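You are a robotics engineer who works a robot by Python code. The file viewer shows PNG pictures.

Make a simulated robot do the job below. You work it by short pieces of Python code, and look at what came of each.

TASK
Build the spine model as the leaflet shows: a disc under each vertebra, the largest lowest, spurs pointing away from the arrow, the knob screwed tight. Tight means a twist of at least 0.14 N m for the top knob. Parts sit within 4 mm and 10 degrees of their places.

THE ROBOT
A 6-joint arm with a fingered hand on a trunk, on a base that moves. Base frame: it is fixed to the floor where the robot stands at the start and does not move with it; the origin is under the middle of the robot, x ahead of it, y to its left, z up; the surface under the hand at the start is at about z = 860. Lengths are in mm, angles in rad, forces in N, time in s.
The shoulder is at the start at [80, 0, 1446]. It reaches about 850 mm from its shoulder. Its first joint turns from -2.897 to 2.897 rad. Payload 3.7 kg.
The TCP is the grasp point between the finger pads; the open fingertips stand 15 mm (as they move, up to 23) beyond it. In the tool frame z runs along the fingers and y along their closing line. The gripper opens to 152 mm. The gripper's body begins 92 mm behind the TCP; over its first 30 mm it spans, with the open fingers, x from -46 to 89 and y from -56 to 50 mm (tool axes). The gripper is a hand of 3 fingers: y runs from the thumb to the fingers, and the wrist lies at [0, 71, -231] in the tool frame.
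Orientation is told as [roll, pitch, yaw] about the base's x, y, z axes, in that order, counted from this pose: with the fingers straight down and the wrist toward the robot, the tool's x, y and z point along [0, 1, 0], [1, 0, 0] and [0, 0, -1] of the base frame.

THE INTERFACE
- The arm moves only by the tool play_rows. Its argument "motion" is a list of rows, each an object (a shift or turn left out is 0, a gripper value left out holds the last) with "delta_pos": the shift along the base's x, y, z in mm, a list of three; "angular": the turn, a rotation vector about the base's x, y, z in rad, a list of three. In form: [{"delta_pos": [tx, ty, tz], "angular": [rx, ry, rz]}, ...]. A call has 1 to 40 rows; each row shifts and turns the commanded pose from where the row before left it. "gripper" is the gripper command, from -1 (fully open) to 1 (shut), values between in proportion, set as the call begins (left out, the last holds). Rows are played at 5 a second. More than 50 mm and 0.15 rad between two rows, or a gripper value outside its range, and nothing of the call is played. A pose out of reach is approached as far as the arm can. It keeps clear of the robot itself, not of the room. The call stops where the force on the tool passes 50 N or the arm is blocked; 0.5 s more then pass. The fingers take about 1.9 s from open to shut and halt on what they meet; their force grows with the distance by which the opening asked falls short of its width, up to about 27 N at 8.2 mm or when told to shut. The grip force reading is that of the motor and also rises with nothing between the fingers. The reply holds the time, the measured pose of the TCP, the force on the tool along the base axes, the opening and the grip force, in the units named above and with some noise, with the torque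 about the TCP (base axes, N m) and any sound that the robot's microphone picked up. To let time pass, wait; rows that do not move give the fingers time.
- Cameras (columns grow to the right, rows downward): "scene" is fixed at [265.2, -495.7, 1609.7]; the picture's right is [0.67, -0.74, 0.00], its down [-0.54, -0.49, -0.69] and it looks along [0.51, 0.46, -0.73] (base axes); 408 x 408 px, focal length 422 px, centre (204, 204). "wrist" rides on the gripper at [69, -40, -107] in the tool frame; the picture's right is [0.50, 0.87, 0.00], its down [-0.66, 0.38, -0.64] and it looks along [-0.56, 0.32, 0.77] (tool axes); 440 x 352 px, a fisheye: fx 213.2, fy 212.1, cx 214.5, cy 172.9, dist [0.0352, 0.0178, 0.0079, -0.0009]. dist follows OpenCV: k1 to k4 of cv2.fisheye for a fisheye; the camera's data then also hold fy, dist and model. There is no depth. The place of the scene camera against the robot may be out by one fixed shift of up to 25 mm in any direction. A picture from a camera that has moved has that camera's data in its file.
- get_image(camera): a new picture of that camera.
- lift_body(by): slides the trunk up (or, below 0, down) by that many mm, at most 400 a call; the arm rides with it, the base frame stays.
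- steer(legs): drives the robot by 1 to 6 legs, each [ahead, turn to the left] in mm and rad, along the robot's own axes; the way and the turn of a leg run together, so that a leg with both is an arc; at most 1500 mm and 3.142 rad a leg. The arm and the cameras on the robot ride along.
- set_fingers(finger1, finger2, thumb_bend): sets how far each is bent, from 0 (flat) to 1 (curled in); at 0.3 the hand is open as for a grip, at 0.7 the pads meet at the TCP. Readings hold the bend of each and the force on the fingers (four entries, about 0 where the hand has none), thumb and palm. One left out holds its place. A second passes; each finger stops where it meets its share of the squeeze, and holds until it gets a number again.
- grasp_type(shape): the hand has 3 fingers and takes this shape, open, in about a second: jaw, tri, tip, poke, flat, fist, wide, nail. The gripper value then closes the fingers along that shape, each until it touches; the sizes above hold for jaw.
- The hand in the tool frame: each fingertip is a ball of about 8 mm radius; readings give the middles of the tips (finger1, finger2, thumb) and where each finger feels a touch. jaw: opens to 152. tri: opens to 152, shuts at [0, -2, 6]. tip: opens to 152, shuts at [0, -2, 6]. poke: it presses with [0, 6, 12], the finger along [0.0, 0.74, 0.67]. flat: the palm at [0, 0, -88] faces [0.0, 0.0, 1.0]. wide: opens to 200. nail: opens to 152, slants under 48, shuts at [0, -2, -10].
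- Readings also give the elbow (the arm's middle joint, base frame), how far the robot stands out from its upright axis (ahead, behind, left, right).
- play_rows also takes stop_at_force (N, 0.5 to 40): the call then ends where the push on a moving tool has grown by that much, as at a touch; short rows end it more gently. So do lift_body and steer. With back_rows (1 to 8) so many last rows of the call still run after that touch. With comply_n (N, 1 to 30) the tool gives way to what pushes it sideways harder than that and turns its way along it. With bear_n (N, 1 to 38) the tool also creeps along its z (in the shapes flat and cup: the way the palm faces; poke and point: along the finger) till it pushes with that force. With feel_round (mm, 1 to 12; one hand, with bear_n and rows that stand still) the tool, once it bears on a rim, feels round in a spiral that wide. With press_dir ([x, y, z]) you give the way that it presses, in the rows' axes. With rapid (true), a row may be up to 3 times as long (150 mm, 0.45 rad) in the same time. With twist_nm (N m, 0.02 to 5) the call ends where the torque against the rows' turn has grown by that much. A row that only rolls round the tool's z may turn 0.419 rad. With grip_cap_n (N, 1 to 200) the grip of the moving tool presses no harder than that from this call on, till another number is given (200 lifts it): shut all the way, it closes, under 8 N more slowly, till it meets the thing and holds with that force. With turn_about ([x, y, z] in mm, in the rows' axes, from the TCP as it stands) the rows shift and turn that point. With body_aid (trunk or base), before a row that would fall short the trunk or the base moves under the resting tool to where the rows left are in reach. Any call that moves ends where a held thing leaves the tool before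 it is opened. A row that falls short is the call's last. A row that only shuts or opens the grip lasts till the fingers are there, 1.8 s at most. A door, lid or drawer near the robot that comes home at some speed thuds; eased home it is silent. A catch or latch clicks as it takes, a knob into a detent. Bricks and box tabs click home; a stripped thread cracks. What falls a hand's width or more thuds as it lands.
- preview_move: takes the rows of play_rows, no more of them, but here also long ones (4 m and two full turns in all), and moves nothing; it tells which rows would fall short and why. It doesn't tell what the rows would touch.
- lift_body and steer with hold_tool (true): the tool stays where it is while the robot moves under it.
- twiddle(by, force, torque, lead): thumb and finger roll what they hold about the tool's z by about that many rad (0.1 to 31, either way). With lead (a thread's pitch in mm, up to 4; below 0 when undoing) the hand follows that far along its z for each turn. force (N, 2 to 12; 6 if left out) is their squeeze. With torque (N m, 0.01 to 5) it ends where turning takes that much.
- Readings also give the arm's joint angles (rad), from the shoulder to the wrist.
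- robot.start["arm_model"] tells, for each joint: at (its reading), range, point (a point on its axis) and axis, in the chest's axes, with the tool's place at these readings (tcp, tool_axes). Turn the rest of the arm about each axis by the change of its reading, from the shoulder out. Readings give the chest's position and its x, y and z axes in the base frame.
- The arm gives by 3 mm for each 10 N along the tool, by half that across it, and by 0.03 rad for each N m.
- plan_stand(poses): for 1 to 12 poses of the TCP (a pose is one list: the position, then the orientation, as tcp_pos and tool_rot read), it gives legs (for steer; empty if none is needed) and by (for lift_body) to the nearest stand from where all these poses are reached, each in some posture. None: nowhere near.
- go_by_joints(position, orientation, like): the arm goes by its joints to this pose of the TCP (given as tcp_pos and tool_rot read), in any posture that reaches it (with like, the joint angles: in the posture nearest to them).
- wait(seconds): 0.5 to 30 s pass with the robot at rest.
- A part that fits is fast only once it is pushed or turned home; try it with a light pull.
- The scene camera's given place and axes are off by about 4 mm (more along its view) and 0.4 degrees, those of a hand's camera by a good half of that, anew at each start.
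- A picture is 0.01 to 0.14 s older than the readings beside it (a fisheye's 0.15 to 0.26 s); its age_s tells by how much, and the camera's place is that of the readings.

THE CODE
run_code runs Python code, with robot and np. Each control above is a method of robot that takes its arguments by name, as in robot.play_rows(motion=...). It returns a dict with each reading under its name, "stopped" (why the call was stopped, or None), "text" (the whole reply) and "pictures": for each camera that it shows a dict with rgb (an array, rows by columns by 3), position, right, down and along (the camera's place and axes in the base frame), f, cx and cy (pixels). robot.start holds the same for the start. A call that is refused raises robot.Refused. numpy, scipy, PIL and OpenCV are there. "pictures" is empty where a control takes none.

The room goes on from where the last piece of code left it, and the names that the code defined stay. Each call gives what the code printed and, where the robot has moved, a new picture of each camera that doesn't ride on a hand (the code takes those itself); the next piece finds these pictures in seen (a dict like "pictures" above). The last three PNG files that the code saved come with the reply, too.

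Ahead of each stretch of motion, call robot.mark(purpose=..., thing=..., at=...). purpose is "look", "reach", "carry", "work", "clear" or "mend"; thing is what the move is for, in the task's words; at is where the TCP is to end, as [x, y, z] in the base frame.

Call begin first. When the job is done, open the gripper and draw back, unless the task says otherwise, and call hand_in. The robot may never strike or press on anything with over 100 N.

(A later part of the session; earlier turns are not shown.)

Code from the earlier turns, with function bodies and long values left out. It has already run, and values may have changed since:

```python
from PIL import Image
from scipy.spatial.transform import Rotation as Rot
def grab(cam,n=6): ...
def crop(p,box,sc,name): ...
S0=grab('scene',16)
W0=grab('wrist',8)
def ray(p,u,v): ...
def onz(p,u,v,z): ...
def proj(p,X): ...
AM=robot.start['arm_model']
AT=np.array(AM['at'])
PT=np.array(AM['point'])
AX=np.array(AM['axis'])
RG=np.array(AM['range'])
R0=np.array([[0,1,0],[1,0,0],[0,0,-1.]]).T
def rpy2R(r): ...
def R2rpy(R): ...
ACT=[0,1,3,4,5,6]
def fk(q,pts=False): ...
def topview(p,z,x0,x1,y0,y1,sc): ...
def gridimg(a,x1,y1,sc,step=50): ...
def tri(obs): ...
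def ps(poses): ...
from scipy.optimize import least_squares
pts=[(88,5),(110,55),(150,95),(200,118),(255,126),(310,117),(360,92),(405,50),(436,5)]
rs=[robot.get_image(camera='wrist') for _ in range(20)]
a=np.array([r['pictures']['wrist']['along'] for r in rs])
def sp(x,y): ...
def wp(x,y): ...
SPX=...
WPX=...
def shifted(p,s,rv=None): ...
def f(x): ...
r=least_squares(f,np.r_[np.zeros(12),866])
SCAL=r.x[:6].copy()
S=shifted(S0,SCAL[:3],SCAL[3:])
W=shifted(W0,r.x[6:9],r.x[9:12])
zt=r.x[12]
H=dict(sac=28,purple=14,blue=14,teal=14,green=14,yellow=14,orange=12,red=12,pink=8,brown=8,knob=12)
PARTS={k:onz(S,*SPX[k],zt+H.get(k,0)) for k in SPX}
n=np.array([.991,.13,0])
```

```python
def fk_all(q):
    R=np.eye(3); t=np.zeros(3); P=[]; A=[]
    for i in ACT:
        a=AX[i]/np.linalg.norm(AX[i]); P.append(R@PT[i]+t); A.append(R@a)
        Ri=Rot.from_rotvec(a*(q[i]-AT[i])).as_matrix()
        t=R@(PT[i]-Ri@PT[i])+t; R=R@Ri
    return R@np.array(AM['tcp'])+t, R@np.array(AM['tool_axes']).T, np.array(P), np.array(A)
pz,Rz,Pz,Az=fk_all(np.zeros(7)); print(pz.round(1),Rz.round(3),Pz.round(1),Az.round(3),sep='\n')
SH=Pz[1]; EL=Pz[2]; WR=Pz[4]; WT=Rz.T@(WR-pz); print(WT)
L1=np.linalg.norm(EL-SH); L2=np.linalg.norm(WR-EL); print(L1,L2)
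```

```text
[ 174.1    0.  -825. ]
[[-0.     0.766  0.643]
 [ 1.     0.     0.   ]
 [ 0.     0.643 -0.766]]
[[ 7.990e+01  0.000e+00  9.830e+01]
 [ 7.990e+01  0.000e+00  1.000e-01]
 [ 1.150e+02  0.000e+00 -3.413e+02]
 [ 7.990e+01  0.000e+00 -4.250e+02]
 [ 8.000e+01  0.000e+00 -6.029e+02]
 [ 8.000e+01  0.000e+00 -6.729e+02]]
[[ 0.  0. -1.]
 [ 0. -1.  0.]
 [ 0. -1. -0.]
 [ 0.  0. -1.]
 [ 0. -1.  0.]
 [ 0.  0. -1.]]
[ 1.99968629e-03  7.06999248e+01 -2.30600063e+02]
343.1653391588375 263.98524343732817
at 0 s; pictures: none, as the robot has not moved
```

```python
def RZ(a): c,s=np.cos(a),np.sin(a); return np.array([[c,-s,0],[s,c,0],[0,0,1.]])
def RY(a): c,s=np.cos(a),np.sin(a); return np.array([[c,0,s],[0,1,0],[-s,0,c]])
def RX(a): c,s=np.cos(a),np.sin(a); return np.array([[1,0,0],[0,c,-s],[0,s,c]])
def wrap(a): return (a+np.pi)%(2*np.pi)-np.pi
O1=np.arctan2(35.1,341.4); O2=np.arctan2(35.0,261.6)
def ik(p,R,base,branch=-1):
    # base=(x,y,heading,chest z); returns q, margin(rad), reach margin(mm), elbow, wrist
    B=RZ(base[2]); c=np.array([base[0],base[1],base[3]])
    Wd=np.asarray(p)+R@WT; v=B.T@(Wd-c)-SH; Rl=B.T@R
    q1=-np.arctan2(v[1],v[0]); rho=np.hypot(v[0],v[1]); d=np.linalg.norm(v)
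    ce=(d*d-L1*L1-L2*L2)/(2*L1*L2); e=np.arccos(np.clip(ce,-1,1))
    a1=np.arctan2(rho,-v[2])-np.arctan2(L2*np.sin(e),L1+L2*np.cos(e))
    q2=a1-O1; q4=e+O1+O2
    M=(RZ(-q1)@RY(-q2-q4)).T@Rl@Rz.T   # = RZ(-q5)RY(-q6)RZ(-q7)
    b=np.arccos(np.clip(M[2,2],-1,1)); a=np.arctan2(M[1,2],M[0,2]); g=np.arctan2(M[2,1],-M[2,0])
    if branch>0: b=-b; a=wrap(a+np.pi); g=wrap(g+np.pi)
    q=np.array([q1,q2,0,q4,-a,-b,-g])
    m=min(min(q[i]-RG[i,0],RG[i,1]-q[i]) for i in ACT)
    el=c+B@(SH+RZ(-q1)@np.array([L1*np.sin(a1),0,-L1*np.cos(a1)]))
    return q,m,L1+L2-d,el,Wd
print(ik([535.8,-49.3,922.2],rpy2R([0,0,0]),(0,0,0,1446.2))[:4])
def Ryaw(psi): return RZ(psi)@R0
def yawranges(p,base,mm=.04,rm=3):
    out=[];cur=None
    for d in range(0,721,2):
        q,m,r,_,_=ik(p,Ryaw(np.radians(d)),base); ok=m>mm and r>rm
        if ok and cur is None: cur=d
        if not ok and cur is not None:
            if 0<cur<=360: out.append((cur,d-2))
            cur=None
    return out
ROD=np.array([600,158,1145.])
for y0 in (-150,-220):
  x0=(163+.13*-y0)/.991
  print('BASE',x0,y0)
  for cz in (1150,1250,1350,1470):
    b=(x0,y0,.13,cz)
    print(' cz',cz,'rod hi',yawranges(ROD+[0,0,45],b),'rod lo',yawranges(ROD-[0,0,60],b))
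    print('   ',{k:yawranges([v[0],v[1],885],b) for k,v in PARTS.items()})
```

```text
(array([ 0.09334361,  0.88588202,  0.        ,  0.40996468, -0.06572526,
       -1.99113005, -0.09828594]), np.float64(0.01599994555736406), np.float64(2.27044024596853), array([ 365.23345785,  -26.71168041, 1257.53095073]))
BASE 184.15741675075682 -150
 cz 1150 rod hi [] rod lo []
    {'w1': [], 'w2': [], 'w3': [(102, 184), (208, 290)], 'w4': [], 'w5': [], 'g1': [(136, 164), (198, 226)], 'g2': [], 'g3': [(110, 168), (192, 248)], 'g4': [], 'sac': [(90, 172), (198, 280)], 'purple': [], 'blue': [], 'teal': [], 'green': [(118, 154), (186, 222)], 'yellow': [], 'orange': [], 'red': [(100, 162), (186, 248)], 'pink': [(86, 148), (176, 238)], 'brown': [], 'knob': [(102, 152), (174, 224)]}
 cz 1250 rod hi [] rod lo []
    {'w1': [(154, 184), (214, 244)], 'w2': [(116, 164), (192, 238)], 'w3': [(114, 186), (206, 278)], 'w4': [], 'w5': [], 'g1': [(104, 168), (194, 260)], 'g2': [(106, 156), (184, 234)], 'g3': [(124, 170), (190, 236)], 'g4': [], 'sac': [(92, 174), (196, 278)], 'purple': [(92, 144), (172, 224)], 'blue': [(140, 164), (194, 220)], 'teal': [(120, 176), (204, 260)], 'green': [(88, 156), (182, 252)], 'yellow': [], 'orange': [(124, 152), (182, 208)], 'red': [(112, 164), (184, 236)], 'pink': [(46, 46), (52, 152), (174, 274), (280, 280)], 'brown': [], 'knob': [(116, 154), (172, 210)]}
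 cz 1350 rod hi [] rod lo []
    {'w1': [(118, 188), (210, 278)], 'w2': [(88, 168), (188, 268)], 'w3': [(140, 188), (204, 252)], 'w4': [], 'w5': [], 'g1': [(72, 172), (192, 290)], 'g2': [(78, 160), (180, 262)], 'g3': [(164, 172), (188, 196)], 'g4': [], 'sac': [(118, 176), (194, 252)], 'purple': [(64, 148), (168, 252)], 'blue': [(102, 168), (190, 256)], 'teal': [(92, 180), (200, 288)], 'green': [(50, 160), (180, 290)], 'yellow': [], 'orange': [(88, 156), (178, 244)], 'red': [(146, 166), (182, 202)], 'pink': [(74, 154), (172, 252)], 'brown': [], 'knob': []}
 cz 1470 rod hi [(196, 204), (240, 246)] rod lo [(148, 208), (234, 296)]
    {'w1': [(82, 190), (206, 316)], 'w2': [(14, 170), (186, 342)], 'w3': [], 'w4': [], 'w5': [], 'g1': [(96, 174), (188, 266)], 'g2': [(28, 162), (178, 312)], 'g3': [], 'g4': [], 'sac': [], 'purple': [(32, 150), (166, 284)], 'blue': [(66, 172), (188, 294)], 'teal': [(78, 182), (198, 300)], 'green': [(94, 162), (176, 244)], 'yellow': [], 'orange': [(52, 158), (174, 282)], 'red': [], 'pink': [(138, 156), (168, 186)], 'brown': [], 'knob': []}
BASE 193.34006054490413 -220
 cz 1150 rod hi [] rod lo []
    {'w1': [], 'w2': [], 'w3': [(120, 190), (214, 286)], 'w4': [], 'w5': [(136, 164), (184, 212)], 'g1': [(146, 174), (206, 234)], 'g2': [], 'g3': [(112, 174), (198, 260)], 'g4': [], 'sac': [(86, 86), (94, 178), (204, 290)], 'purple': [], 'blue': [], 'teal': [(172, 180), (216, 226)], 'green': [(136, 160), (194, 220)], 'yellow': [], 'orange': [], 'red': [(96, 168), (192, 264)], 'pink': [(106, 154), (184, 234)], 'brown': [], 'knob': [(88, 158), (182, 250)]}
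 cz 1250 rod hi [] rod lo []
    {'w1': [(160, 194), (224, 260)], 'w2': [(128, 174), (202, 248)], 'w3': [(132, 192), (212, 274)], 'w4': [], 'w5': [(158, 166), (182, 190)], 'g1': [(112, 178), (202, 268)], 'g2': [(120, 166), (194, 240)], 'g3': [(124, 176), (196, 248)], 'g4': [], 'sac': [(98, 180), (202, 284)], 'purple': [(108, 152), (180, 226)], 'blue': [(152, 176), (206, 232)], 'teal': [(126, 186), (212, 270)], 'green': [(100, 164), (190, 254)], 'yellow': [], 'orange': [(142, 164), (194, 216)], 'red': [(108, 170), (190, 254)], 'pink': [(80, 158), (182, 260)], 'brown': [], 'knob': [(100, 160), (180, 240)]}
 cz 1350 rod hi [] rod lo [(182, 212), (244, 276)]
    {'w1': [(128, 198), (220, 292)], 'w2': [(98, 176), (198, 276)], 'w3': [(162, 194), (210, 244)], 'w4': [], 'w5': [], 'g1': [(82, 180), (200, 298)], 'g2': [(90, 168), (190, 268)], 'g3': [(160, 178), (194, 212)], 'g4': [], 'sac': [(126, 182), (200, 258)], 'purple': [(78, 156), (178, 254)], 'blue': [(114, 182), (202, 268)], 'teal': [(98, 188), (208, 298)], 'green': [(70, 168), (188, 284)], 'yellow': [], 'orange': [(102, 168), (188, 254)], 'red': [(136, 172), (188, 224)], 'pink': [(60, 160), (180, 280)], 'brown': [], 'knob': [(130, 162), (178, 210)]}
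 cz 1470 rod hi [(174, 212), (244, 282)] rod lo [(144, 216), (240, 312)]
    {'w1': [(86, 202), (218, 332)], 'w2': [(196, 540)], 'w3': [], 'w4': [], 'w5': [], 'g1': [(102, 182), (198, 276)], 'g2': [(188, 532)], 'g3': [], 'g4': [], 'sac': [], 'purple': [(174, 518)], 'blue': [(78, 184), (200, 304)], 'teal': [(96, 190), (206, 302)], 'green': [(88, 170), (184, 266)], 'yellow': [], 'orange': [(66, 170), (186, 290)], 'red': [], 'pink': [(116, 162), (176, 224)], 'brown': [], 'knob': []}
at 0 s; pictures: none, as the robot has not moved
```

```python
a=topview(S,872,480,760,0,280,4); Image.fromarray(gridimg(a,760,280,4,20)).save('a.png')
Image.fromarray(gridimg(topview(W,0,-600,700,-1500,300,.7),700,300,.7,100)).save('b.png')
crop(S0,(60,95,110,150),20,'c.png')
for z in (1120,1135,1150,1165): print(onz(S,80,107,z).round(0))
for u,v in [(1296,294),(935,22)]: print(onz(W,*wp(u,v),872).round(1),onz(W,*wp(u,v),862).round(1))
print([onz(W,u/3-.5,v/3-.5,860).round(0) for u,v in [(441,15),(400,180),(365,350),(342,520),(331,700)]])
```

```text
[ 625.  197. 1120.]
[ 613.  176. 1135.]
[ 601.  154. 1150.]
[ 589.  133. 1165.]
[700.9  97.6 872. ] [713.8 102.5 862. ]
[546.2  64.9 872. ] [549.3  67.8 862. ]
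[array([448.,   7., 860.]), array([455., -36., 860.]), array([462., -89., 860.]), array([ 472., -162.,  860.]), array([ 489., -294.,  860.])]
at 0 s; pictures: a.png, b.png, c.png
```

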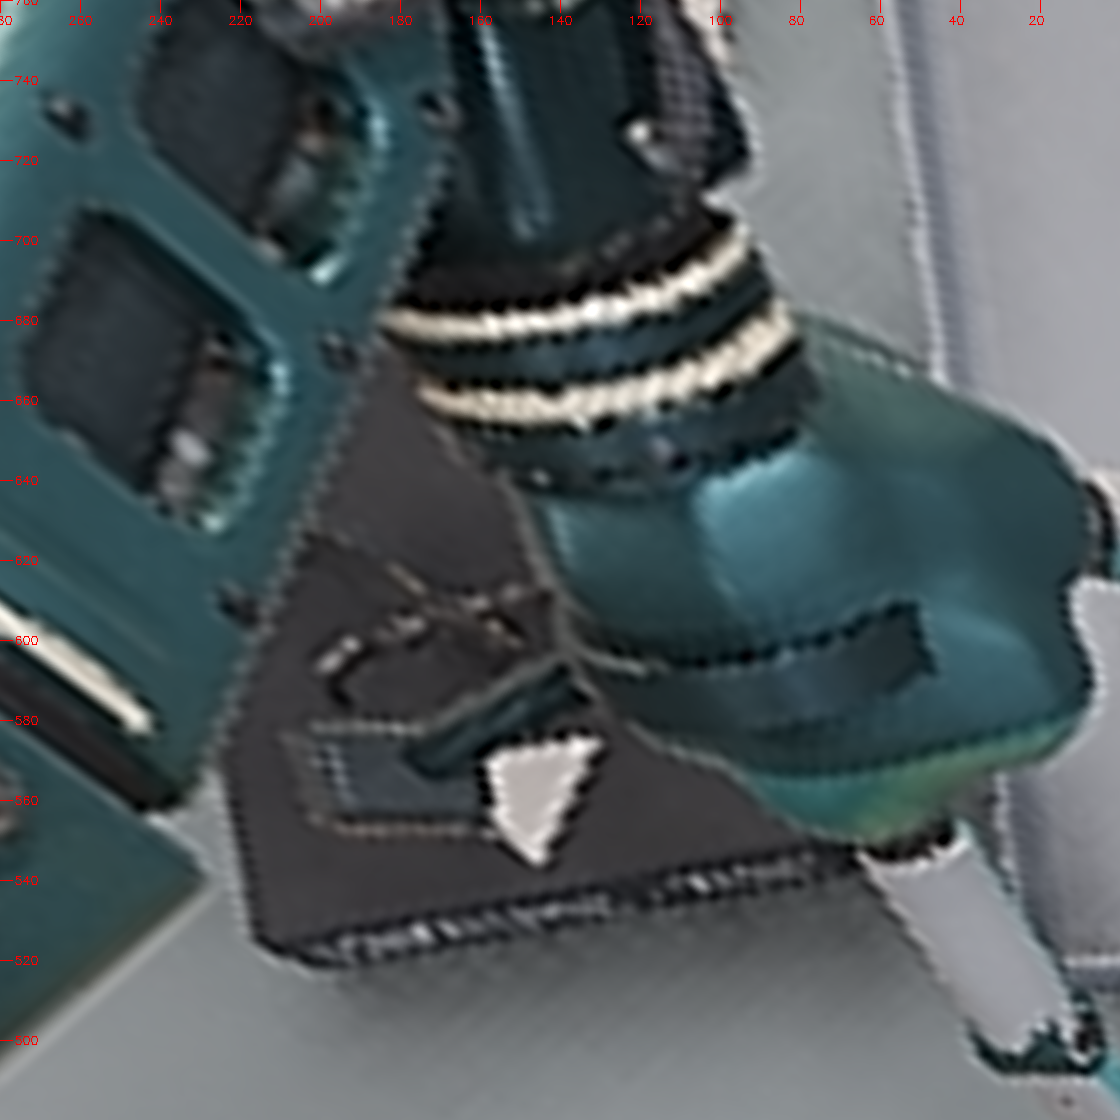

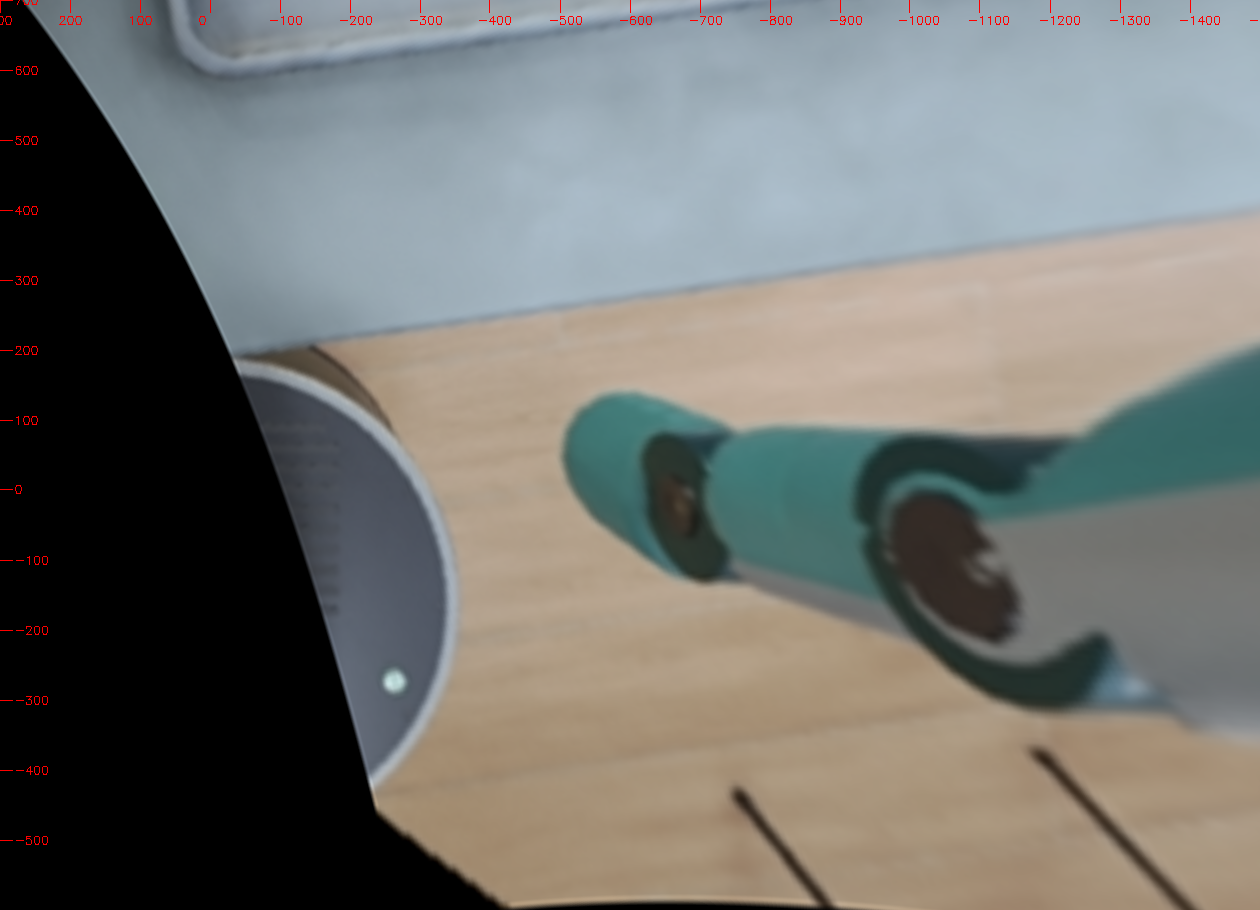

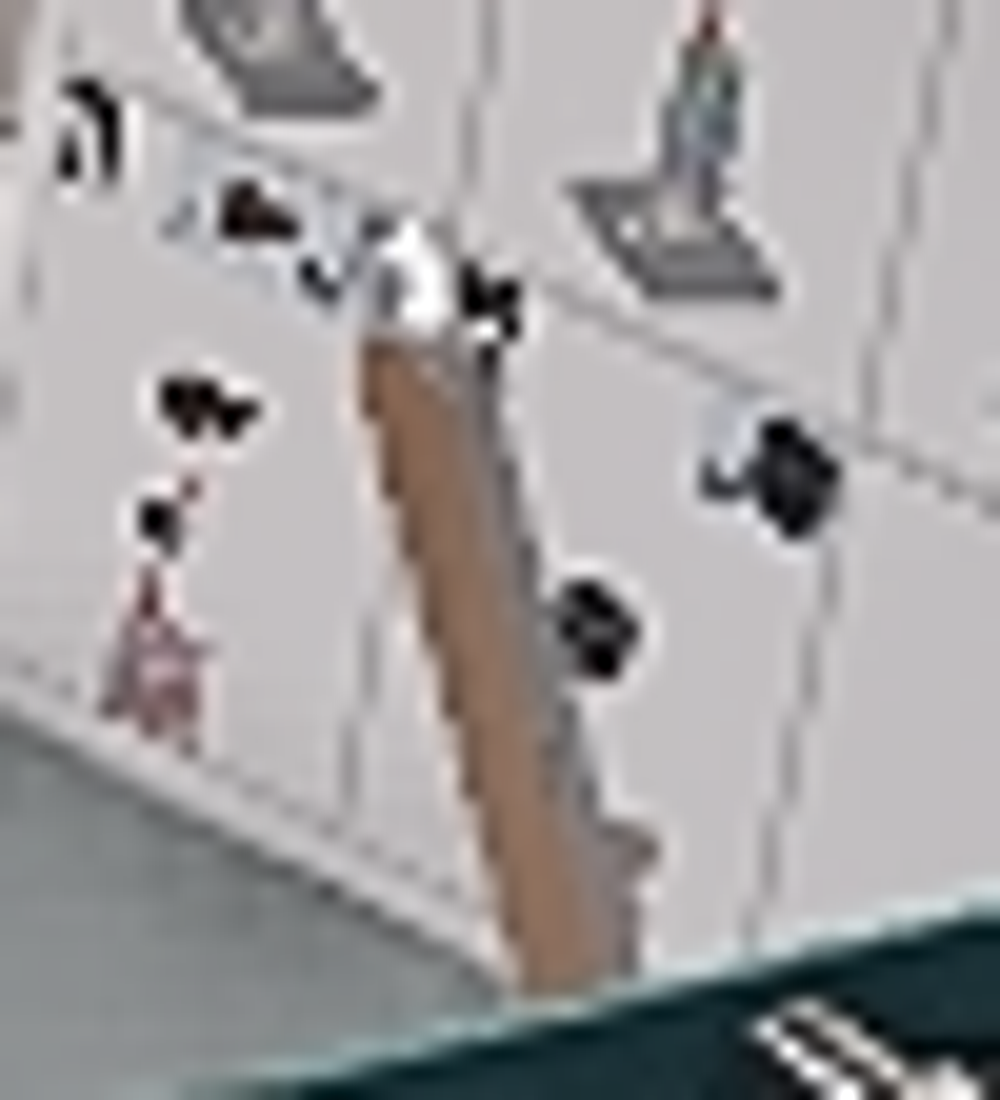

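```python
nn=np.array([np.cos(np.radians(7.75)),np.sin(np.radians(7.75))]); tt=np.array([-nn[1],nn[0]])
import time
t0=time.time()
for (bx,by) in [(150,0),(150,75),(150,150),(225,-525),(225,-450),(225,-375),(225,-300)]:
    for d in (640,660):
        p=np.array([bx+80,by])+nn*d
        r=robot.plan_stand(poses=[[p[0],p[1],880,0,0,np.radians(165)]])
        L=r.get('legs'); pos=None
        if L is not None:
            h=0;pos=np.zeros(2)
            for a,t in L: pos+=a*np.array([np.cos(h+t/2),np.sin(h+t/2)]); h+=t
        print((bx,by),round(np.array([bx,by])@nn),d,None if pos is None else (pos.round(0),round(pos@nn)),r.get('by'))
print(time.time()-t0)
```

```text
(150, 0) 149 640 (array([150.,  75.]), 159) -300.0
(150, 0) 149 660 None None
(150, 75) 159 640 (array([150.,  75.]), 159) -300.0
(150, 75) 159 660 None None
(150, 150) 169 640 None None
(150, 150) 169 660 None None
(225, -525) 152 640 (array([ 225., -375.]), 173) -300.0
(225, -525) 152 660 None None
(225, -450) 162 640 (array([ 225., -375.]), 173) -300.0
(225, -450) 162 660 None None
(225, -375) 172 640 (array([ 225., -375.]), 173) -300.0
(225, -375) 172 660 None None
(225, -300) 182 640 None None
(225, -300) 182 660 None None
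9.331706523895264
at 0 s; pictures: scene
```

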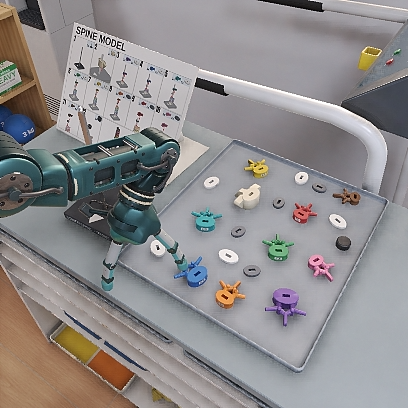

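```python
from scipy.spatial.transform import Slerp
from scipy.interpolate import PchipInterpolator
LAST=dict(robot.start); LOG=[]
CMD={'p':np.array([535.5,-48.4,923.3]),'R':R0.copy()}
def upd(r,show=True):
    global LAST
    if 'tcp_pos' in r: LAST=r; LOG.append({k:v for k,v in r.items() if k!='pictures'})
    if show: brief(r)
    return r
def brief(r):
    print('t',r['t'],'tcp',r['tcp_pos'],'rot',np.degrees(r['tool_rot']).round(1),'F',r['wrist_force'],'w',r['grip_width'],'gf',r['gripper_force'],'ff',r['finger forces'],'chest',r['chest position'],'STOP:',r['stopped'])
    known=('t:','tcp_pos','tool_rot','wrist_force','ft_torque','grip_width','gripper_force','shape','bend','finger forces','fingertips','joint angles','elbow','trunk travel','robot x','stands out','chest ')
    ex=[l for l in r['text'].split('\n') if l.strip() and not l.startswith(known)]
    if ex: print('   |',' / '.join(ex))
def curbase():
    c=LAST['chest position']; a=np.array(LAST['chest axes'])
    return (c[0],c[1],LAST['robot x, y, heading'][2],c[2])
def meas(): return np.array(LAST['tcp_pos'],float),rpy2R(LAST['tool_rot'])
def yawof(R): return np.degrees(np.arctan2(R[1,1],R[0,1]))%360
def Rof(psi,tilt=(0,0)):
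    return Rot.from_rotvec(np.radians([tilt[0],tilt[1],0])).as_matrix()@Ryaw(np.radians(psi))
def state_of(R,near=None):
    z=R[:,2]; ax=np.cross([0,0,-1.],z); s=np.linalg.norm(ax); rv=ax/max(s,1e-12)*np.arctan2(s,-z[2])
    psi=yawof(Rot.from_rotvec(-rv).as_matrix()@R)
    if near is not None: psi=near+(psi-near+180)%360-180
    return np.array([psi,*np.degrees(rv[:2])])
def path(wps,v=42,w=.135,ease=2.0):
    # wps rows: x,y,z,psi,tiltx,tilty (deg); smooth curve through them
    A=np.array([list(a)+[0]*(6-len(a)) for a in wps],float)
    d=np.maximum(np.linalg.norm(np.diff(A[:,:3],axis=0),axis=1)/v,np.radians(np.linalg.norm(np.diff(A[:,3:],axis=0),axis=1))/w)
    s=np.r_[0,np.cumsum(np.maximum(d,1e-3))]; f=PchipInterpolator(s,A)
    ss=np.linspace(0,s[-1],600); B=f(ss)
    dd=np.maximum(np.linalg.norm(np.diff(B[:,:3],axis=0),axis=1)/v,np.radians(np.linalg.norm(np.diff(B[:,3:],axis=0),axis=1))/w)
    L=np.r_[0,np.cumsum(dd+1e-9)]
    N=int(np.ceil(L[-1]+ease)); N=max(N,1)
    k=np.arange(N)+.5; sp_=np.minimum(1,np.minimum(k,N-k)/max(ease,1e-6)); u=np.r_[0,np.cumsum(sp_)]; u=u/u[-1]*L[-1]
    return f(np.interp(u,L,ss))
def rows_of(T):
    rows=[]
    for a,b in zip(T[:-1],T[1:]):
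        rv=Rot.from_matrix(Rof(b[3],b[4:6])@Rof(a[3],a[4:6]).T).as_rotvec()
        rows.append({'delta_pos':[float(x) for x in b[:3]-a[:3]],'angular':[float(x) for x in rv]})
    return rows
def check(T,base=None,verbose=True):
    base=base or curbase(); out=[ik(t[:3],Rof(t[3],t[4:6]),base) for t in T]
    Q=np.array([o[0] for o in out]); m=min(o[1] for o in out); r=min(o[2] for o in out); jump=np.abs(np.diff(Q,axis=0)).max() if len(T)>1 else 0
    if verbose: print('rows',len(T)-1,'joint margin %.3f'%m,'reach margin %.1f'%r,'max step %.2f'%jump,'q end',Q[-1].round(2),'elbow end',out[-1][3].round(0),'min elbow z %.0f'%min(o[3][2] for o in out))
    return m,r,jump
def here(near=None): return np.r_[CMD['p'],state_of(CMD['R'],near)]
def gval(op): return float(np.clip(1-op/76,-1,1))
def play(T,show=True,**kw):
    rows=rows_of(T); r=robot.play_rows(motion=rows,**kw); upd(r,show)
    if r['stopped'] is None: CMD['p']=T[-1][:3].copy(); CMD['R']=Rof(T[-1][3],T[-1][4:6])
    else: CMD['p'],CMD['R']=meas()
    return r
def drive_sim(legs,b0,n=12):
    x,y,h=b0; out=[(x,y,h)]
    for a,t in legs:
        for i in range(n):
            x+=a/n*np.cos(h+t/n/2); y+=a/n*np.sin(h+t/n/2); h+=t/n; out.append((x,y,h))
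    return np.array(out)
T=path([here(360),[540,-65,935,325],[560,-110,1000,275]]); check(T)
print([round(ik(t[:3],Rof(t[3]),curbase())[1],2) for t in T])
print(robot.preview_move(motion=rows_of(T))['text'])
goal=165*nn-327*tt; print(goal)
def f(x):
    e=drive_sim([[0,x[0]],[x[1],0],[150,np.radians(7.75)-x[0]]],(0,0,0),40)[-1]; return e[:2]-goal
x=least_squares(f,[-1.2,200]).x; LEGS=[[0,x[0]],[x[1],0],[150,np.radians(7.75)-x[0]]]; print(LEGS)
for b in drive_sim(LEGS,(0,0,0),4):
    o=ik(T[-1][:3],Rof(T[-1][3]),(*b,1446)); print(b.round(2),round(b[:2]@nn),o[0].round(2),round(o[1],2),round(o[2]))
for k,ps_ in [('rod hi',[600,155,1200]),('rod top',[600,155,1160]),('rod lo',[600,155,1090])]:
    print(k,yawranges(ps_,(*goal,.135,1478),mm=.02))
```

```text
rows 13 joint margin -0.051 reach margin 3.0 max step 0.14 q end [ 0.36  0.73  0.    1.02  0.69 -2.    1.35] elbow end [ 319.  -89. 1216.] min elbow z 1216
[np.float64(-0.01), np.float64(-0.01), np.float64(-0.0), np.float64(-0.01), np.float64(-0.03), np.float64(-0.04), np.float64(-0.05), np.float64(-0.05), np.float64(-0.05), np.float64(-0.05), np.float64(-0.03), np.float64(-0.01), np.float64(0.0), np.float64(0.01)]
would fall short: row 6, 8, 10, 12 (row 6: joint 5 at its end (1 is at the shoulder); short by 4.0 mm and 0.07 rad; another posture of the arm reaches the last pose; with body_aid the robot looks for a place from which the rows are in reach)
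fingertips at the last pose, as now bent (base frame): [[636.0, -146.0, 994.0], [491.0, -158.0, 994.0], [553.0, -27.0, 994.0]]
[ 207.58912727 -301.76274495]
[[0, np.float64(-1.2063900262178642)], [np.float64(247.04618496480182), 0], [150, np.float64(1.3416530432474247)]]
[0. 0. 0.] 0 [ 0.36  0.74  0.    1.02  0.69 -2.    1.35] 0.01 46
[ 0.   0.  -0.3] 0 [ 0.01  0.72  0.    1.06  0.7  -1.98  1.4 ] 0.03 50
[ 0.   0.  -0.6] 0 [-0.34  0.73  0.    1.02  0.7  -1.94  1.42] 0.07 46
[ 0.   0.  -0.9] 0 [-0.68  0.78  0.    0.92  0.7  -1.88  1.42] 0.13 35
[ 0.    0.   -1.21] 0 [-1.01  0.88  0.    0.73  0.68 -1.78  1.38] 0.23 18
[ 22.01 -57.71  -1.21] 14 [-1.11  0.73  0.    1.03  0.71 -1.83  1.56] 0.18 46
[  44.02 -115.41   -1.21] 28 [-1.23  0.64  0.    1.2   0.72 -1.82  1.7 ] 0.18 68
[  66.03 -173.12   -1.21] 42 [-1.35  0.58  0.    1.31  0.72 -1.78  1.82] 0.22 84
[  88.05 -230.82   -1.21] 56 [-1.48  0.55  0.    1.37  0.69 -1.72  1.93] 0.28 93
[ 107.07 -263.14   -0.87] 71 [-1.21  0.45  0.    1.55  0.68 -1.74  2.03] 0.26 124
[ 135.67 -287.39   -0.54] 96 [-0.92  0.33  0.    1.74  0.68 -1.78  2.12] 0.23 161
[ 1.7067e+02 -3.0088e+02 -2.0000e-01] 129 [-0.61  0.21  0.    1.93  0.68 -1.81  2.17] 0.19 200
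[ 2.0815e+02 -3.0209e+02  1.4000e-01] 166 [-0.24  0.09  0.    2.09  0.7  -1.86  2.18] 0.14 238
rod hi [(156, 222), (248, 314)]
rod top [(146, 224), (246, 324)]
rod lo [(116, 224), (244, 354)]
at 0 s; pictures: scene
```

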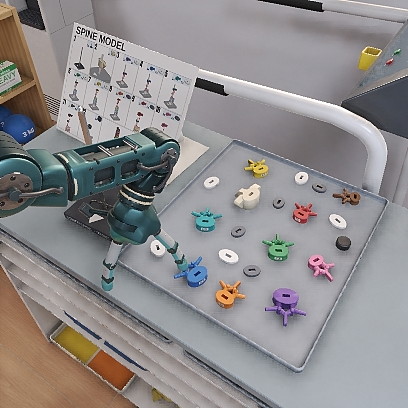

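```python
T=path([here(360),[536,-58,921,335],[545,-85,938,300],[575,-120,985,268]]); check(T)
print([round(float(ik(t[:3],Rof(t[3]),curbase())[1]),2) for t in T])
pv=robot.preview_move(motion=rows_of(T))['text']; print(pv)
OBS=[]
def snap(tag,n=4):
    p=grab('wrist',n); p['tcp'],p['R']=meas(); p['tag']=tag; p['cmd']=(CMD['p'].copy(),CMD['R'].copy()); p['rd']={k:v for k,v in LAST.items() if k!='pictures'}; OBS.append(p); return p
def show(p,name='w.png',sc=3): crop(p,(0,0,p['rgb'].shape[1],p['rgb'].shape[0]),sc,name)
p=dict(W0); p['tcp'],p['R']=meas(); p['tag']='start'; p['cmd']=(CMD['p'].copy(),CMD['R'].copy()); OBS.append(p)
if 'would fall short' not in pv:
    robot.mark(purpose='reach',thing='sacrum',at=[841,-88,892])
    r=play(T); print(r['text']); p=snap('turn1'); show(p)
```

```text
rows 14 joint margin -0.009 reach margin 2.1 max step 0.13 q end [ 0.37  0.78  0.    0.88  0.68 -1.85  1.37] elbow end [ 327.  -95. 1227.] min elbow z 1223
[-0.01, -0.0, 0.02, 0.03, 0.02, 0.02, 0.01, 0.01, 0.02, 0.03, 0.05, 0.08, 0.12, 0.14, 0.15]
every row is in reach
fingertips at the last pose, as now bent (base frame): [[647.0, -165.0, 979.0], [501.0, -160.0, 979.0], [578.0, -36.0, 979.0]]
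t 3.2 tcp [575.2, -122.1, 985.6] rot [ -0.2  -0.1 -92.2] F [-0.1, -0.2, -0.4] w 151.8 gf 0.0 ff [0.0, 0.0, 0.1, 0.0, 0.1, 0.1] chest [0.4, -0.4, 1446.2] STOP: None
   | joints allow a turn about the tool's z of: [1.571, -0.524]
t: 3.2
tcp_pos: [575.2, -122.1, 985.6]
tool_rot: [-0.003, -0.001, -1.61]
wrist_force: [-0.1, -0.2, -0.4]
ft_torque: [-0.02, 0.0, 0.01]
grip_width: 151.8
gripper_force: 0.0
shape: jaw
bend: [0.3, 0.3, 0.3]
finger forces: [0.0, 0.0, 0.1, 0.0, 0.1, 0.1]
fingertips: [[73.2, 42.6, 6.3], [-72.8, 41.8, 5.7], [0.0, -84.2, 5.2]]
joint angles: [0.37, 0.785, 0.0, 0.867, 0.682, -1.847, 1.368]
elbow: [328.3, -95.8, 1228.0]
joints allow a turn about the tool's z of: [1.571, -0.524]
trunk travel left (down, up): [-806.0, 34.0]
robot x, y, heading: [-1.5, -1.0, 0.003]
stands out: [674.0, 268.0, 304.0, 304.0]
chest position: [0.4, -0.4, 1446.2]
chest axes: [[1.0, 0.0, -0.0001], [0.0, 1.0, 0.0001], [0.0001, -0.0001, 1.0]]
at 3 s; pictures: scene, w.png
```

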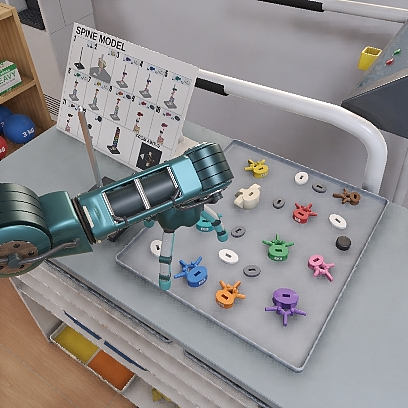

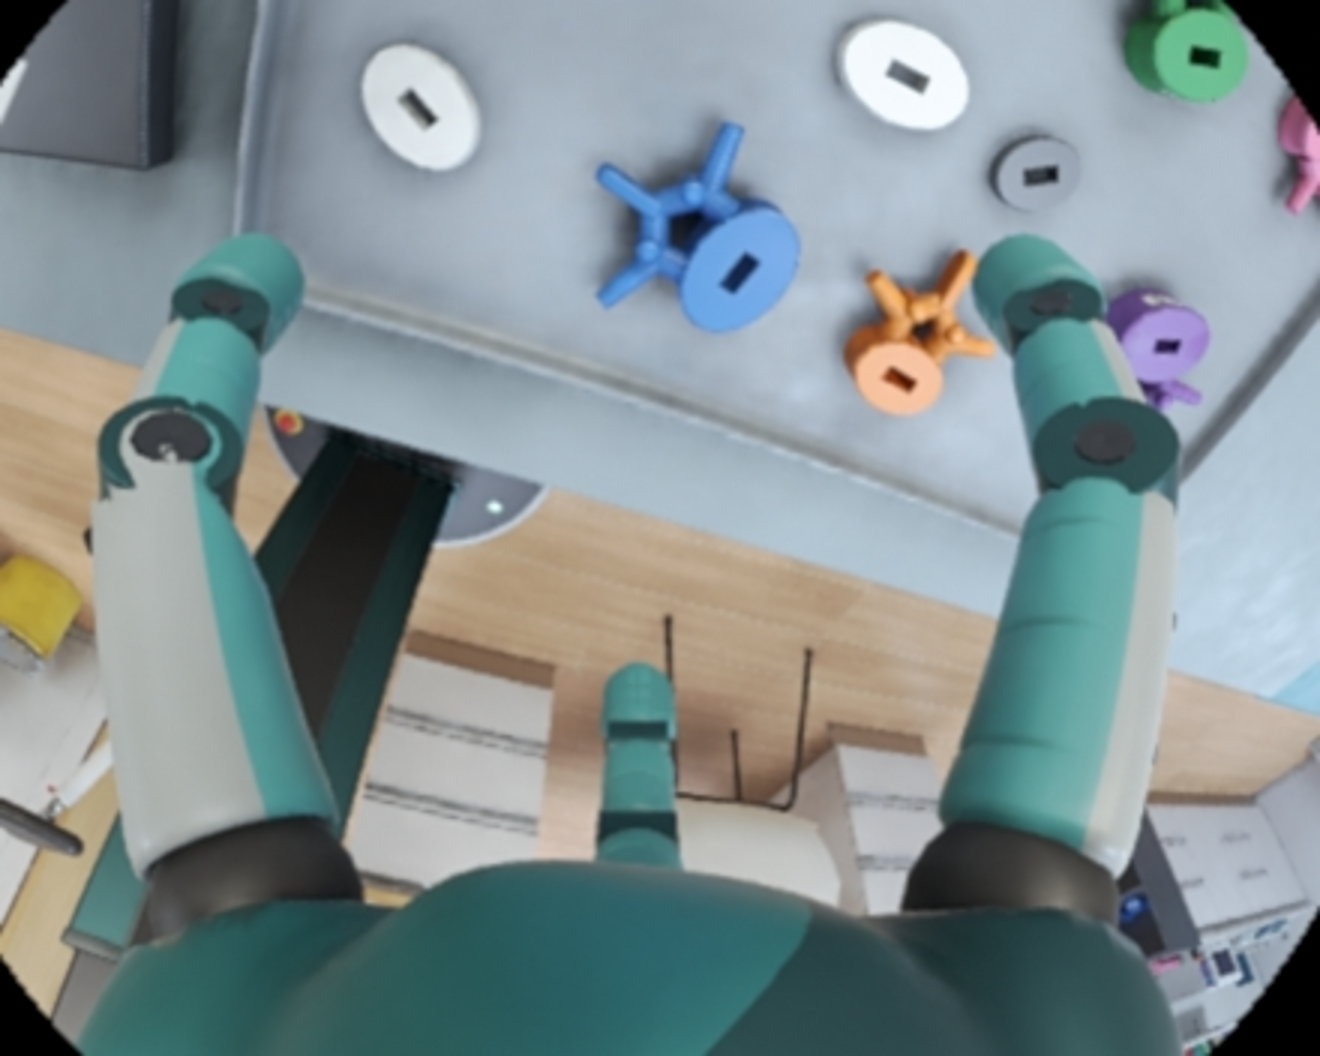

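```python
S1=shifted(grab('scene',12),SCAL[:3],SCAL[3:])
crop(S1,(50,90,190,200),9,'a.png')
p=OBS[-1]
Image.fromarray(gridimg(topview(p,887,540,720,-280,-80,6),720,-80,6,20)).save('b.png')
for q in OBS:
    print(q['tag'],q['R'].T@(q['position']-q['tcp']),(q['R'].T@np.array([q['right'],q['down'],q['along']]).T).T.round(4))
```

```text
start [  71.49150667  -42.50847878 -108.52909152] [[ 0.4984  0.8669 -0.0022]
 [-0.664   0.3802 -0.6438]
 [-0.5573  0.3225  0.7651]]
turn1 [  68.68490767  -41.93015264 -106.9485192 ] [[ 5.003e-01  8.659e-01 -6.000e-04]
 [-6.631e-01  3.827e-01 -6.434e-01]
 [-5.568e-01  3.224e-01  7.655e-01]]
at 3 s; pictures: a.png, b.png
```

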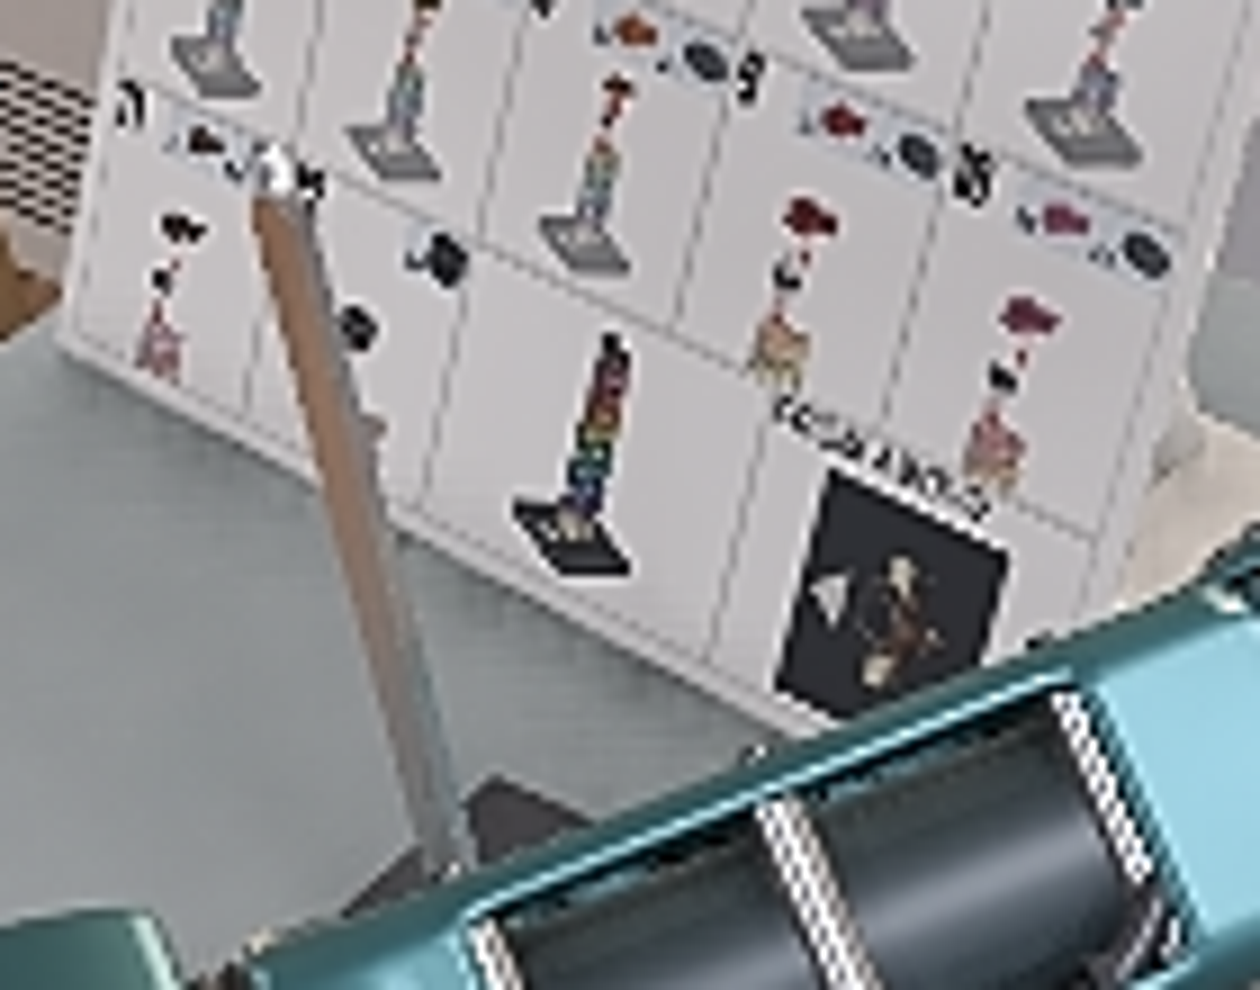

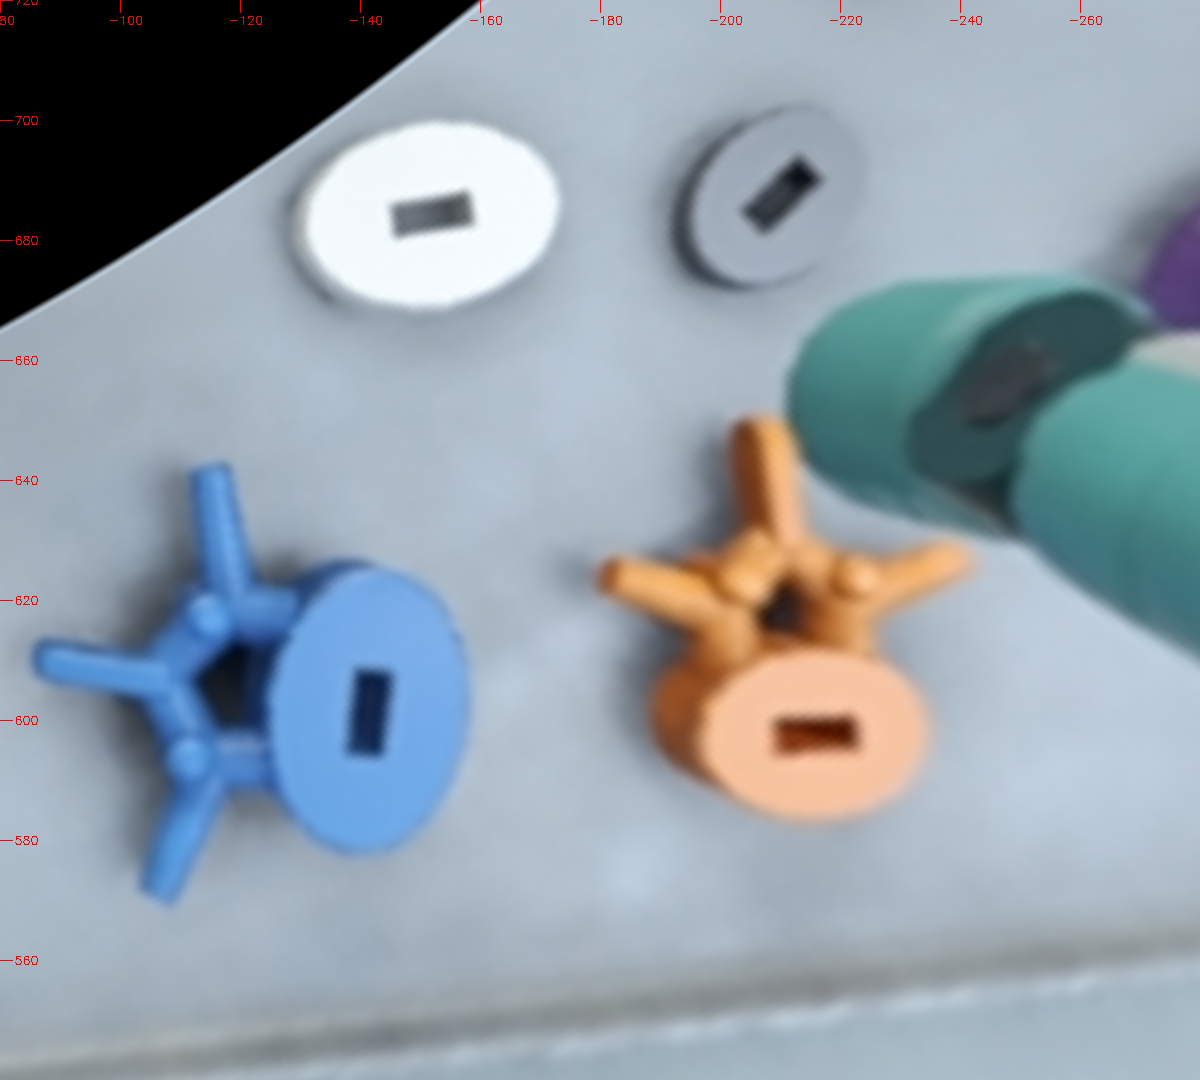

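```python
def f(x):
    e=drive_sim([[70,x[0]],[x[1],0],[130,np.radians(7.75)-x[0]]],(0,0,0),40)[-1]; return e[:2]-goal
x=least_squares(f,[-1.2,200]).x; LEGS=[[70,float(x[0])],[float(x[1]),0],[130,float(np.radians(7.75)-x[0])]]; print(LEGS)
ok=True
for b in drive_sim(LEGS,(0,0,0),4):
    o=ik(CMD['p'],CMD['R'],(*b,1446)); print(b.round(2),round(b[:2]@nn),o[0].round(2),round(o[1],2),round(o[2])); ok&=o[1]>.03 and o[2]>8
if ok:
    r=upd(robot.steer(legs=LEGS,hold_tool=True)); print(r['text'])
    p=snap('drive'); show(p)
```

```text
[[70, -1.2947627179184815], [204.88328890447946, 0], [130, 1.430025734948042]]
[0. 0. 0.] 0 [ 0.37  0.78  0.    0.88  0.68 -1.85  1.37] 0.16 31
[17.27 -2.82 -0.32] 17 [ 0.    0.68  0.    1.07  0.71 -1.9   1.46] 0.11 51
[ 32.75 -10.99  -0.65] 31 [-0.38  0.64  0.    1.16  0.72 -1.89  1.54] 0.12 62
[ 44.82 -23.65  -0.97] 41 [-0.76  0.63  0.    1.16  0.72 -1.85  1.59] 0.16 63
[ 52.25 -39.5   -1.29] 46 [-1.15  0.67  0.    1.08  0.71 -1.79  1.61] 0.22 53
[ 66.2  -88.78  -1.29] 54 [-1.24  0.6   0.    1.21  0.72 -1.77  1.72] 0.24 70
[  80.16 -138.07   -1.29] 61 [-1.35  0.56  0.    1.3   0.71 -1.74  1.82] 0.27 83
[  94.12 -187.35   -1.29] 68 [-1.45  0.53  0.    1.35  0.69 -1.69  1.92] 0.32 90
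[ 108.08 -236.63   -1.29] 75 [-1.57  0.52  0.    1.37  0.66 -1.63  2.  ] 0.38 93
[ 122.36 -265.83   -0.94] 85 [-1.27  0.42  0.    1.54  0.65 -1.65  2.1 ] 0.36 122
[ 145.95 -288.18   -0.58] 106 [-0.95  0.31  0.    1.72  0.64 -1.68  2.17] 0.33 157
[ 1.7587e+02 -3.0087e+02 -2.2000e-01] 134 [-0.6   0.19  0.    1.9   0.64 -1.72  2.21] 0.29 194
[ 2.0834e+02 -3.0228e+02  1.4000e-01] 166 [-0.2   0.08  0.    2.05  0.66 -1.77  2.2 ] 0.23 227
t 30.3 tcp [575.2, -120.1, 984.5] rot [ -0.1   0.2 -91.7] F [-0.4, 0.4, 0.4] w 151.8 gf 0.1 ff [0.0, 0.0, 0.0, 0.0, 0.0, 0.0] chest [208.4, -301.7, 1445.3] STOP: None
t: 30.3
tcp_pos: [575.2, -120.1, 984.5]
tool_rot: [-0.001, 0.003, -1.6]
wrist_force: [-0.4, 0.4, 0.4]
ft_torque: [0.0, 0.02, -0.03]
grip_width: 151.8
gripper_force: 0.1
shape: jaw
bend: [0.3, 0.3, 0.3]
finger forces: [0.0, 0.0, 0.0, 0.0, 0.0, 0.0]
fingertips: [[73.2, 42.6, 6.3], [-72.8, 41.8, 5.7], [0.0, -84.2, 5.2]]
joint angles: [-0.194, 0.075, 0.0, 2.047, 0.661, -1.777, 2.192]
elbow: [348.3, -269.0, 1110.6]
trunk travel left (down, up): [-806.0, 34.0]
robot x, y, heading: [206.3, -299.1, 0.141]
stands out: [490.0, 268.0, 304.0, 304.0]
chest position: [208.4, -301.7, 1445.3]
chest axes: [[0.9901, 0.1405, 0.0004], [-0.1405, 0.9901, 0.0], [-0.0003, 0.0, 1.0]]
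at 30 s; pictures: scene, w.png
```

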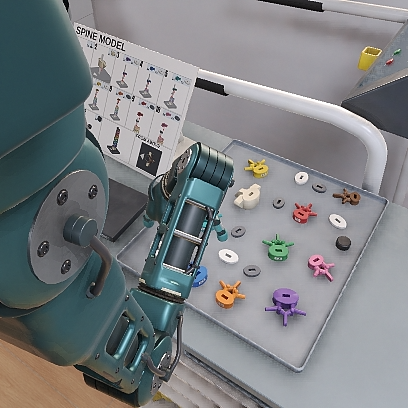

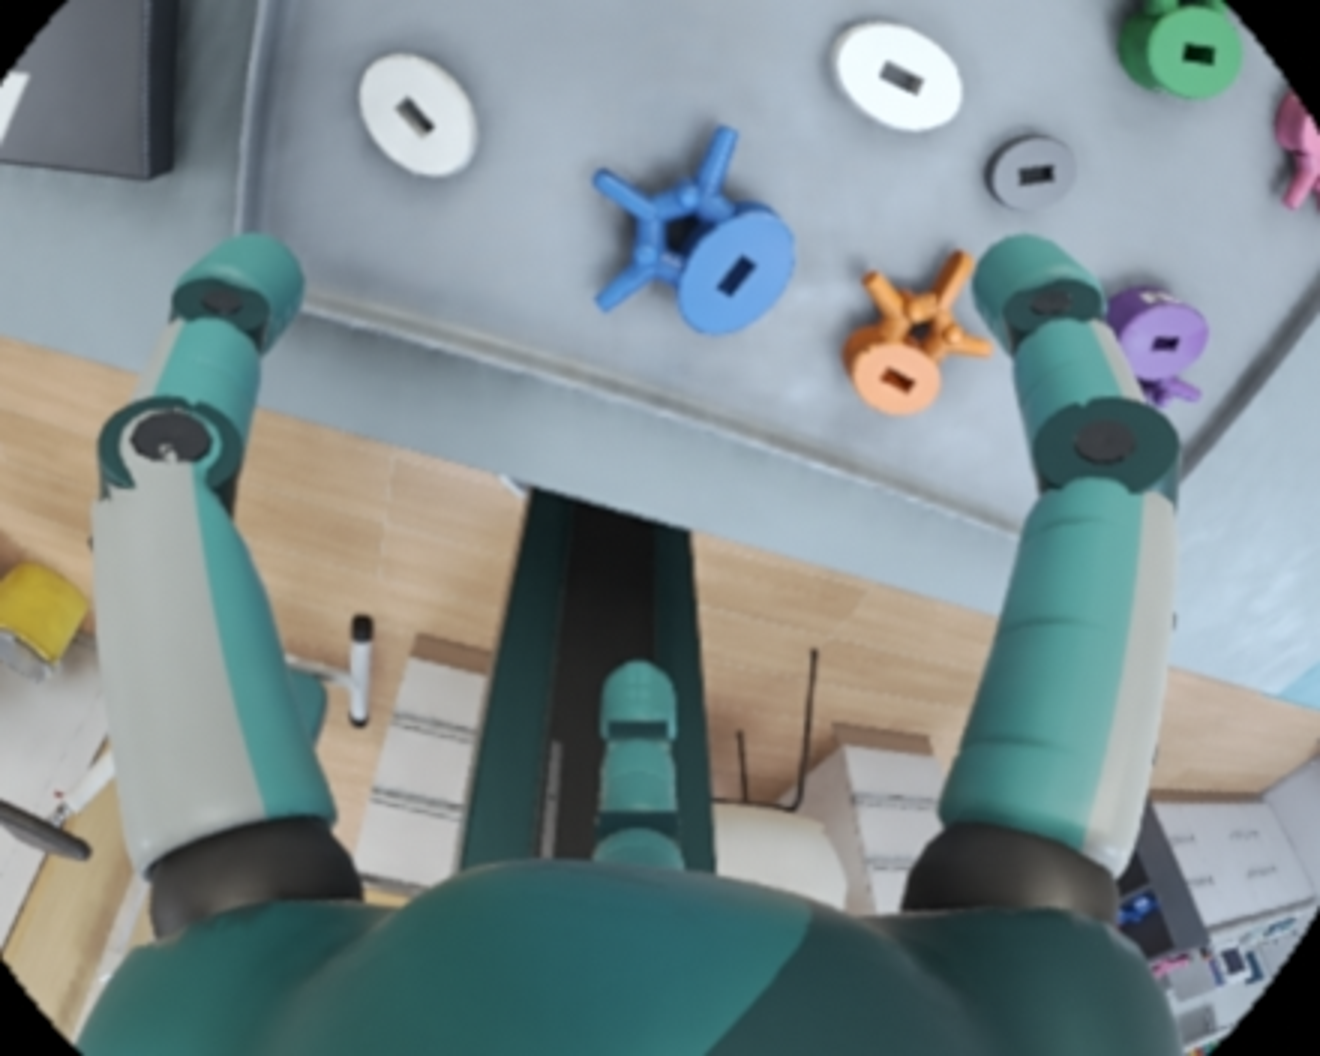

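```python
def lift(by,show=True,**kw):
    z0=LAST['chest position'][2]; r=upd(robot.lift_body(by=float(by),**kw),show)
    if r['stopped'] is None and not kw.get('hold_tool'): CMD['p']=CMD['p']+[0,0,by]
    elif r['stopped'] is not None: CMD['p'],CMD['R']=meas()
    return r
def camtcp(p): return p['position']-p['R']@np.array([70.3,-40.8,-107.5])
for q in OBS: print(q['tag'],(q['R'].T@(q['position']-q['tcp'])).round(1),camtcp(q).round(1),q['tcp'],q['cmd'][0])
b=curbase()
T=path([here(268),[700,-105,1050,268],[841,-88,1100,268]]); check(T)
for cz in (1330,1300,1270):
    check(path([[841,-88,955,268],[841,-88,885,268]]),(*b[:3],cz))
print(robot.preview_move(motion=rows_of(T))['text'])
```

```text
start [  71.5  -42.5 -108.5] [534.1 -48.1 923.2] [535.8 -49.3 922.2] [535.5 -48.4 923.3]
turn1 [  68.7  -41.9 -106.9] [ 573.6 -120.9  985.1] [ 575.2 -122.1  985.6] [ 575. -120.  985.]
drive [  69.2  -41.3 -107.2] [ 574.1 -119.6  984.2] [ 575.2 -120.1  984.5] [ 575. -120.  985.]
rows 9 joint margin 0.152 reach margin 29.1 max step 0.23 q end [-0.09  1.    0.    0.86  0.67 -1.62  1.96] elbow end [ 585. -219. 1290.] min elbow z 1108
rows 4 joint margin 0.334 reach margin 1.3 max step 0.17 q end [-0.09  1.05  0.    0.37  0.7  -1.28  1.68] elbow end [ 592. -218. 1190.] min elbow z 1168
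rows 4 joint margin 0.382 reach margin 11.3 max step 0.10 q end [-0.09  0.98  0.    0.63  0.68 -1.43  1.8 ] elbow end [ 583. -220. 1140.] min elbow z 1139
rows 4 joint margin 0.317 reach margin 19.9 max step 0.07 q end [-0.09  0.98  0.    0.75  0.67 -1.52  1.88] elbow end [ 582. -220. 1108.] min elbow z 1108
every row is in reach
fingertips at the last pose, as now bent (base frame): [[914.0, -132.0, 1093.0], [768.0, -128.0, 1094.0], [844.0, -4.0, 1094.0]]
at 30 s; pictures: scene
```

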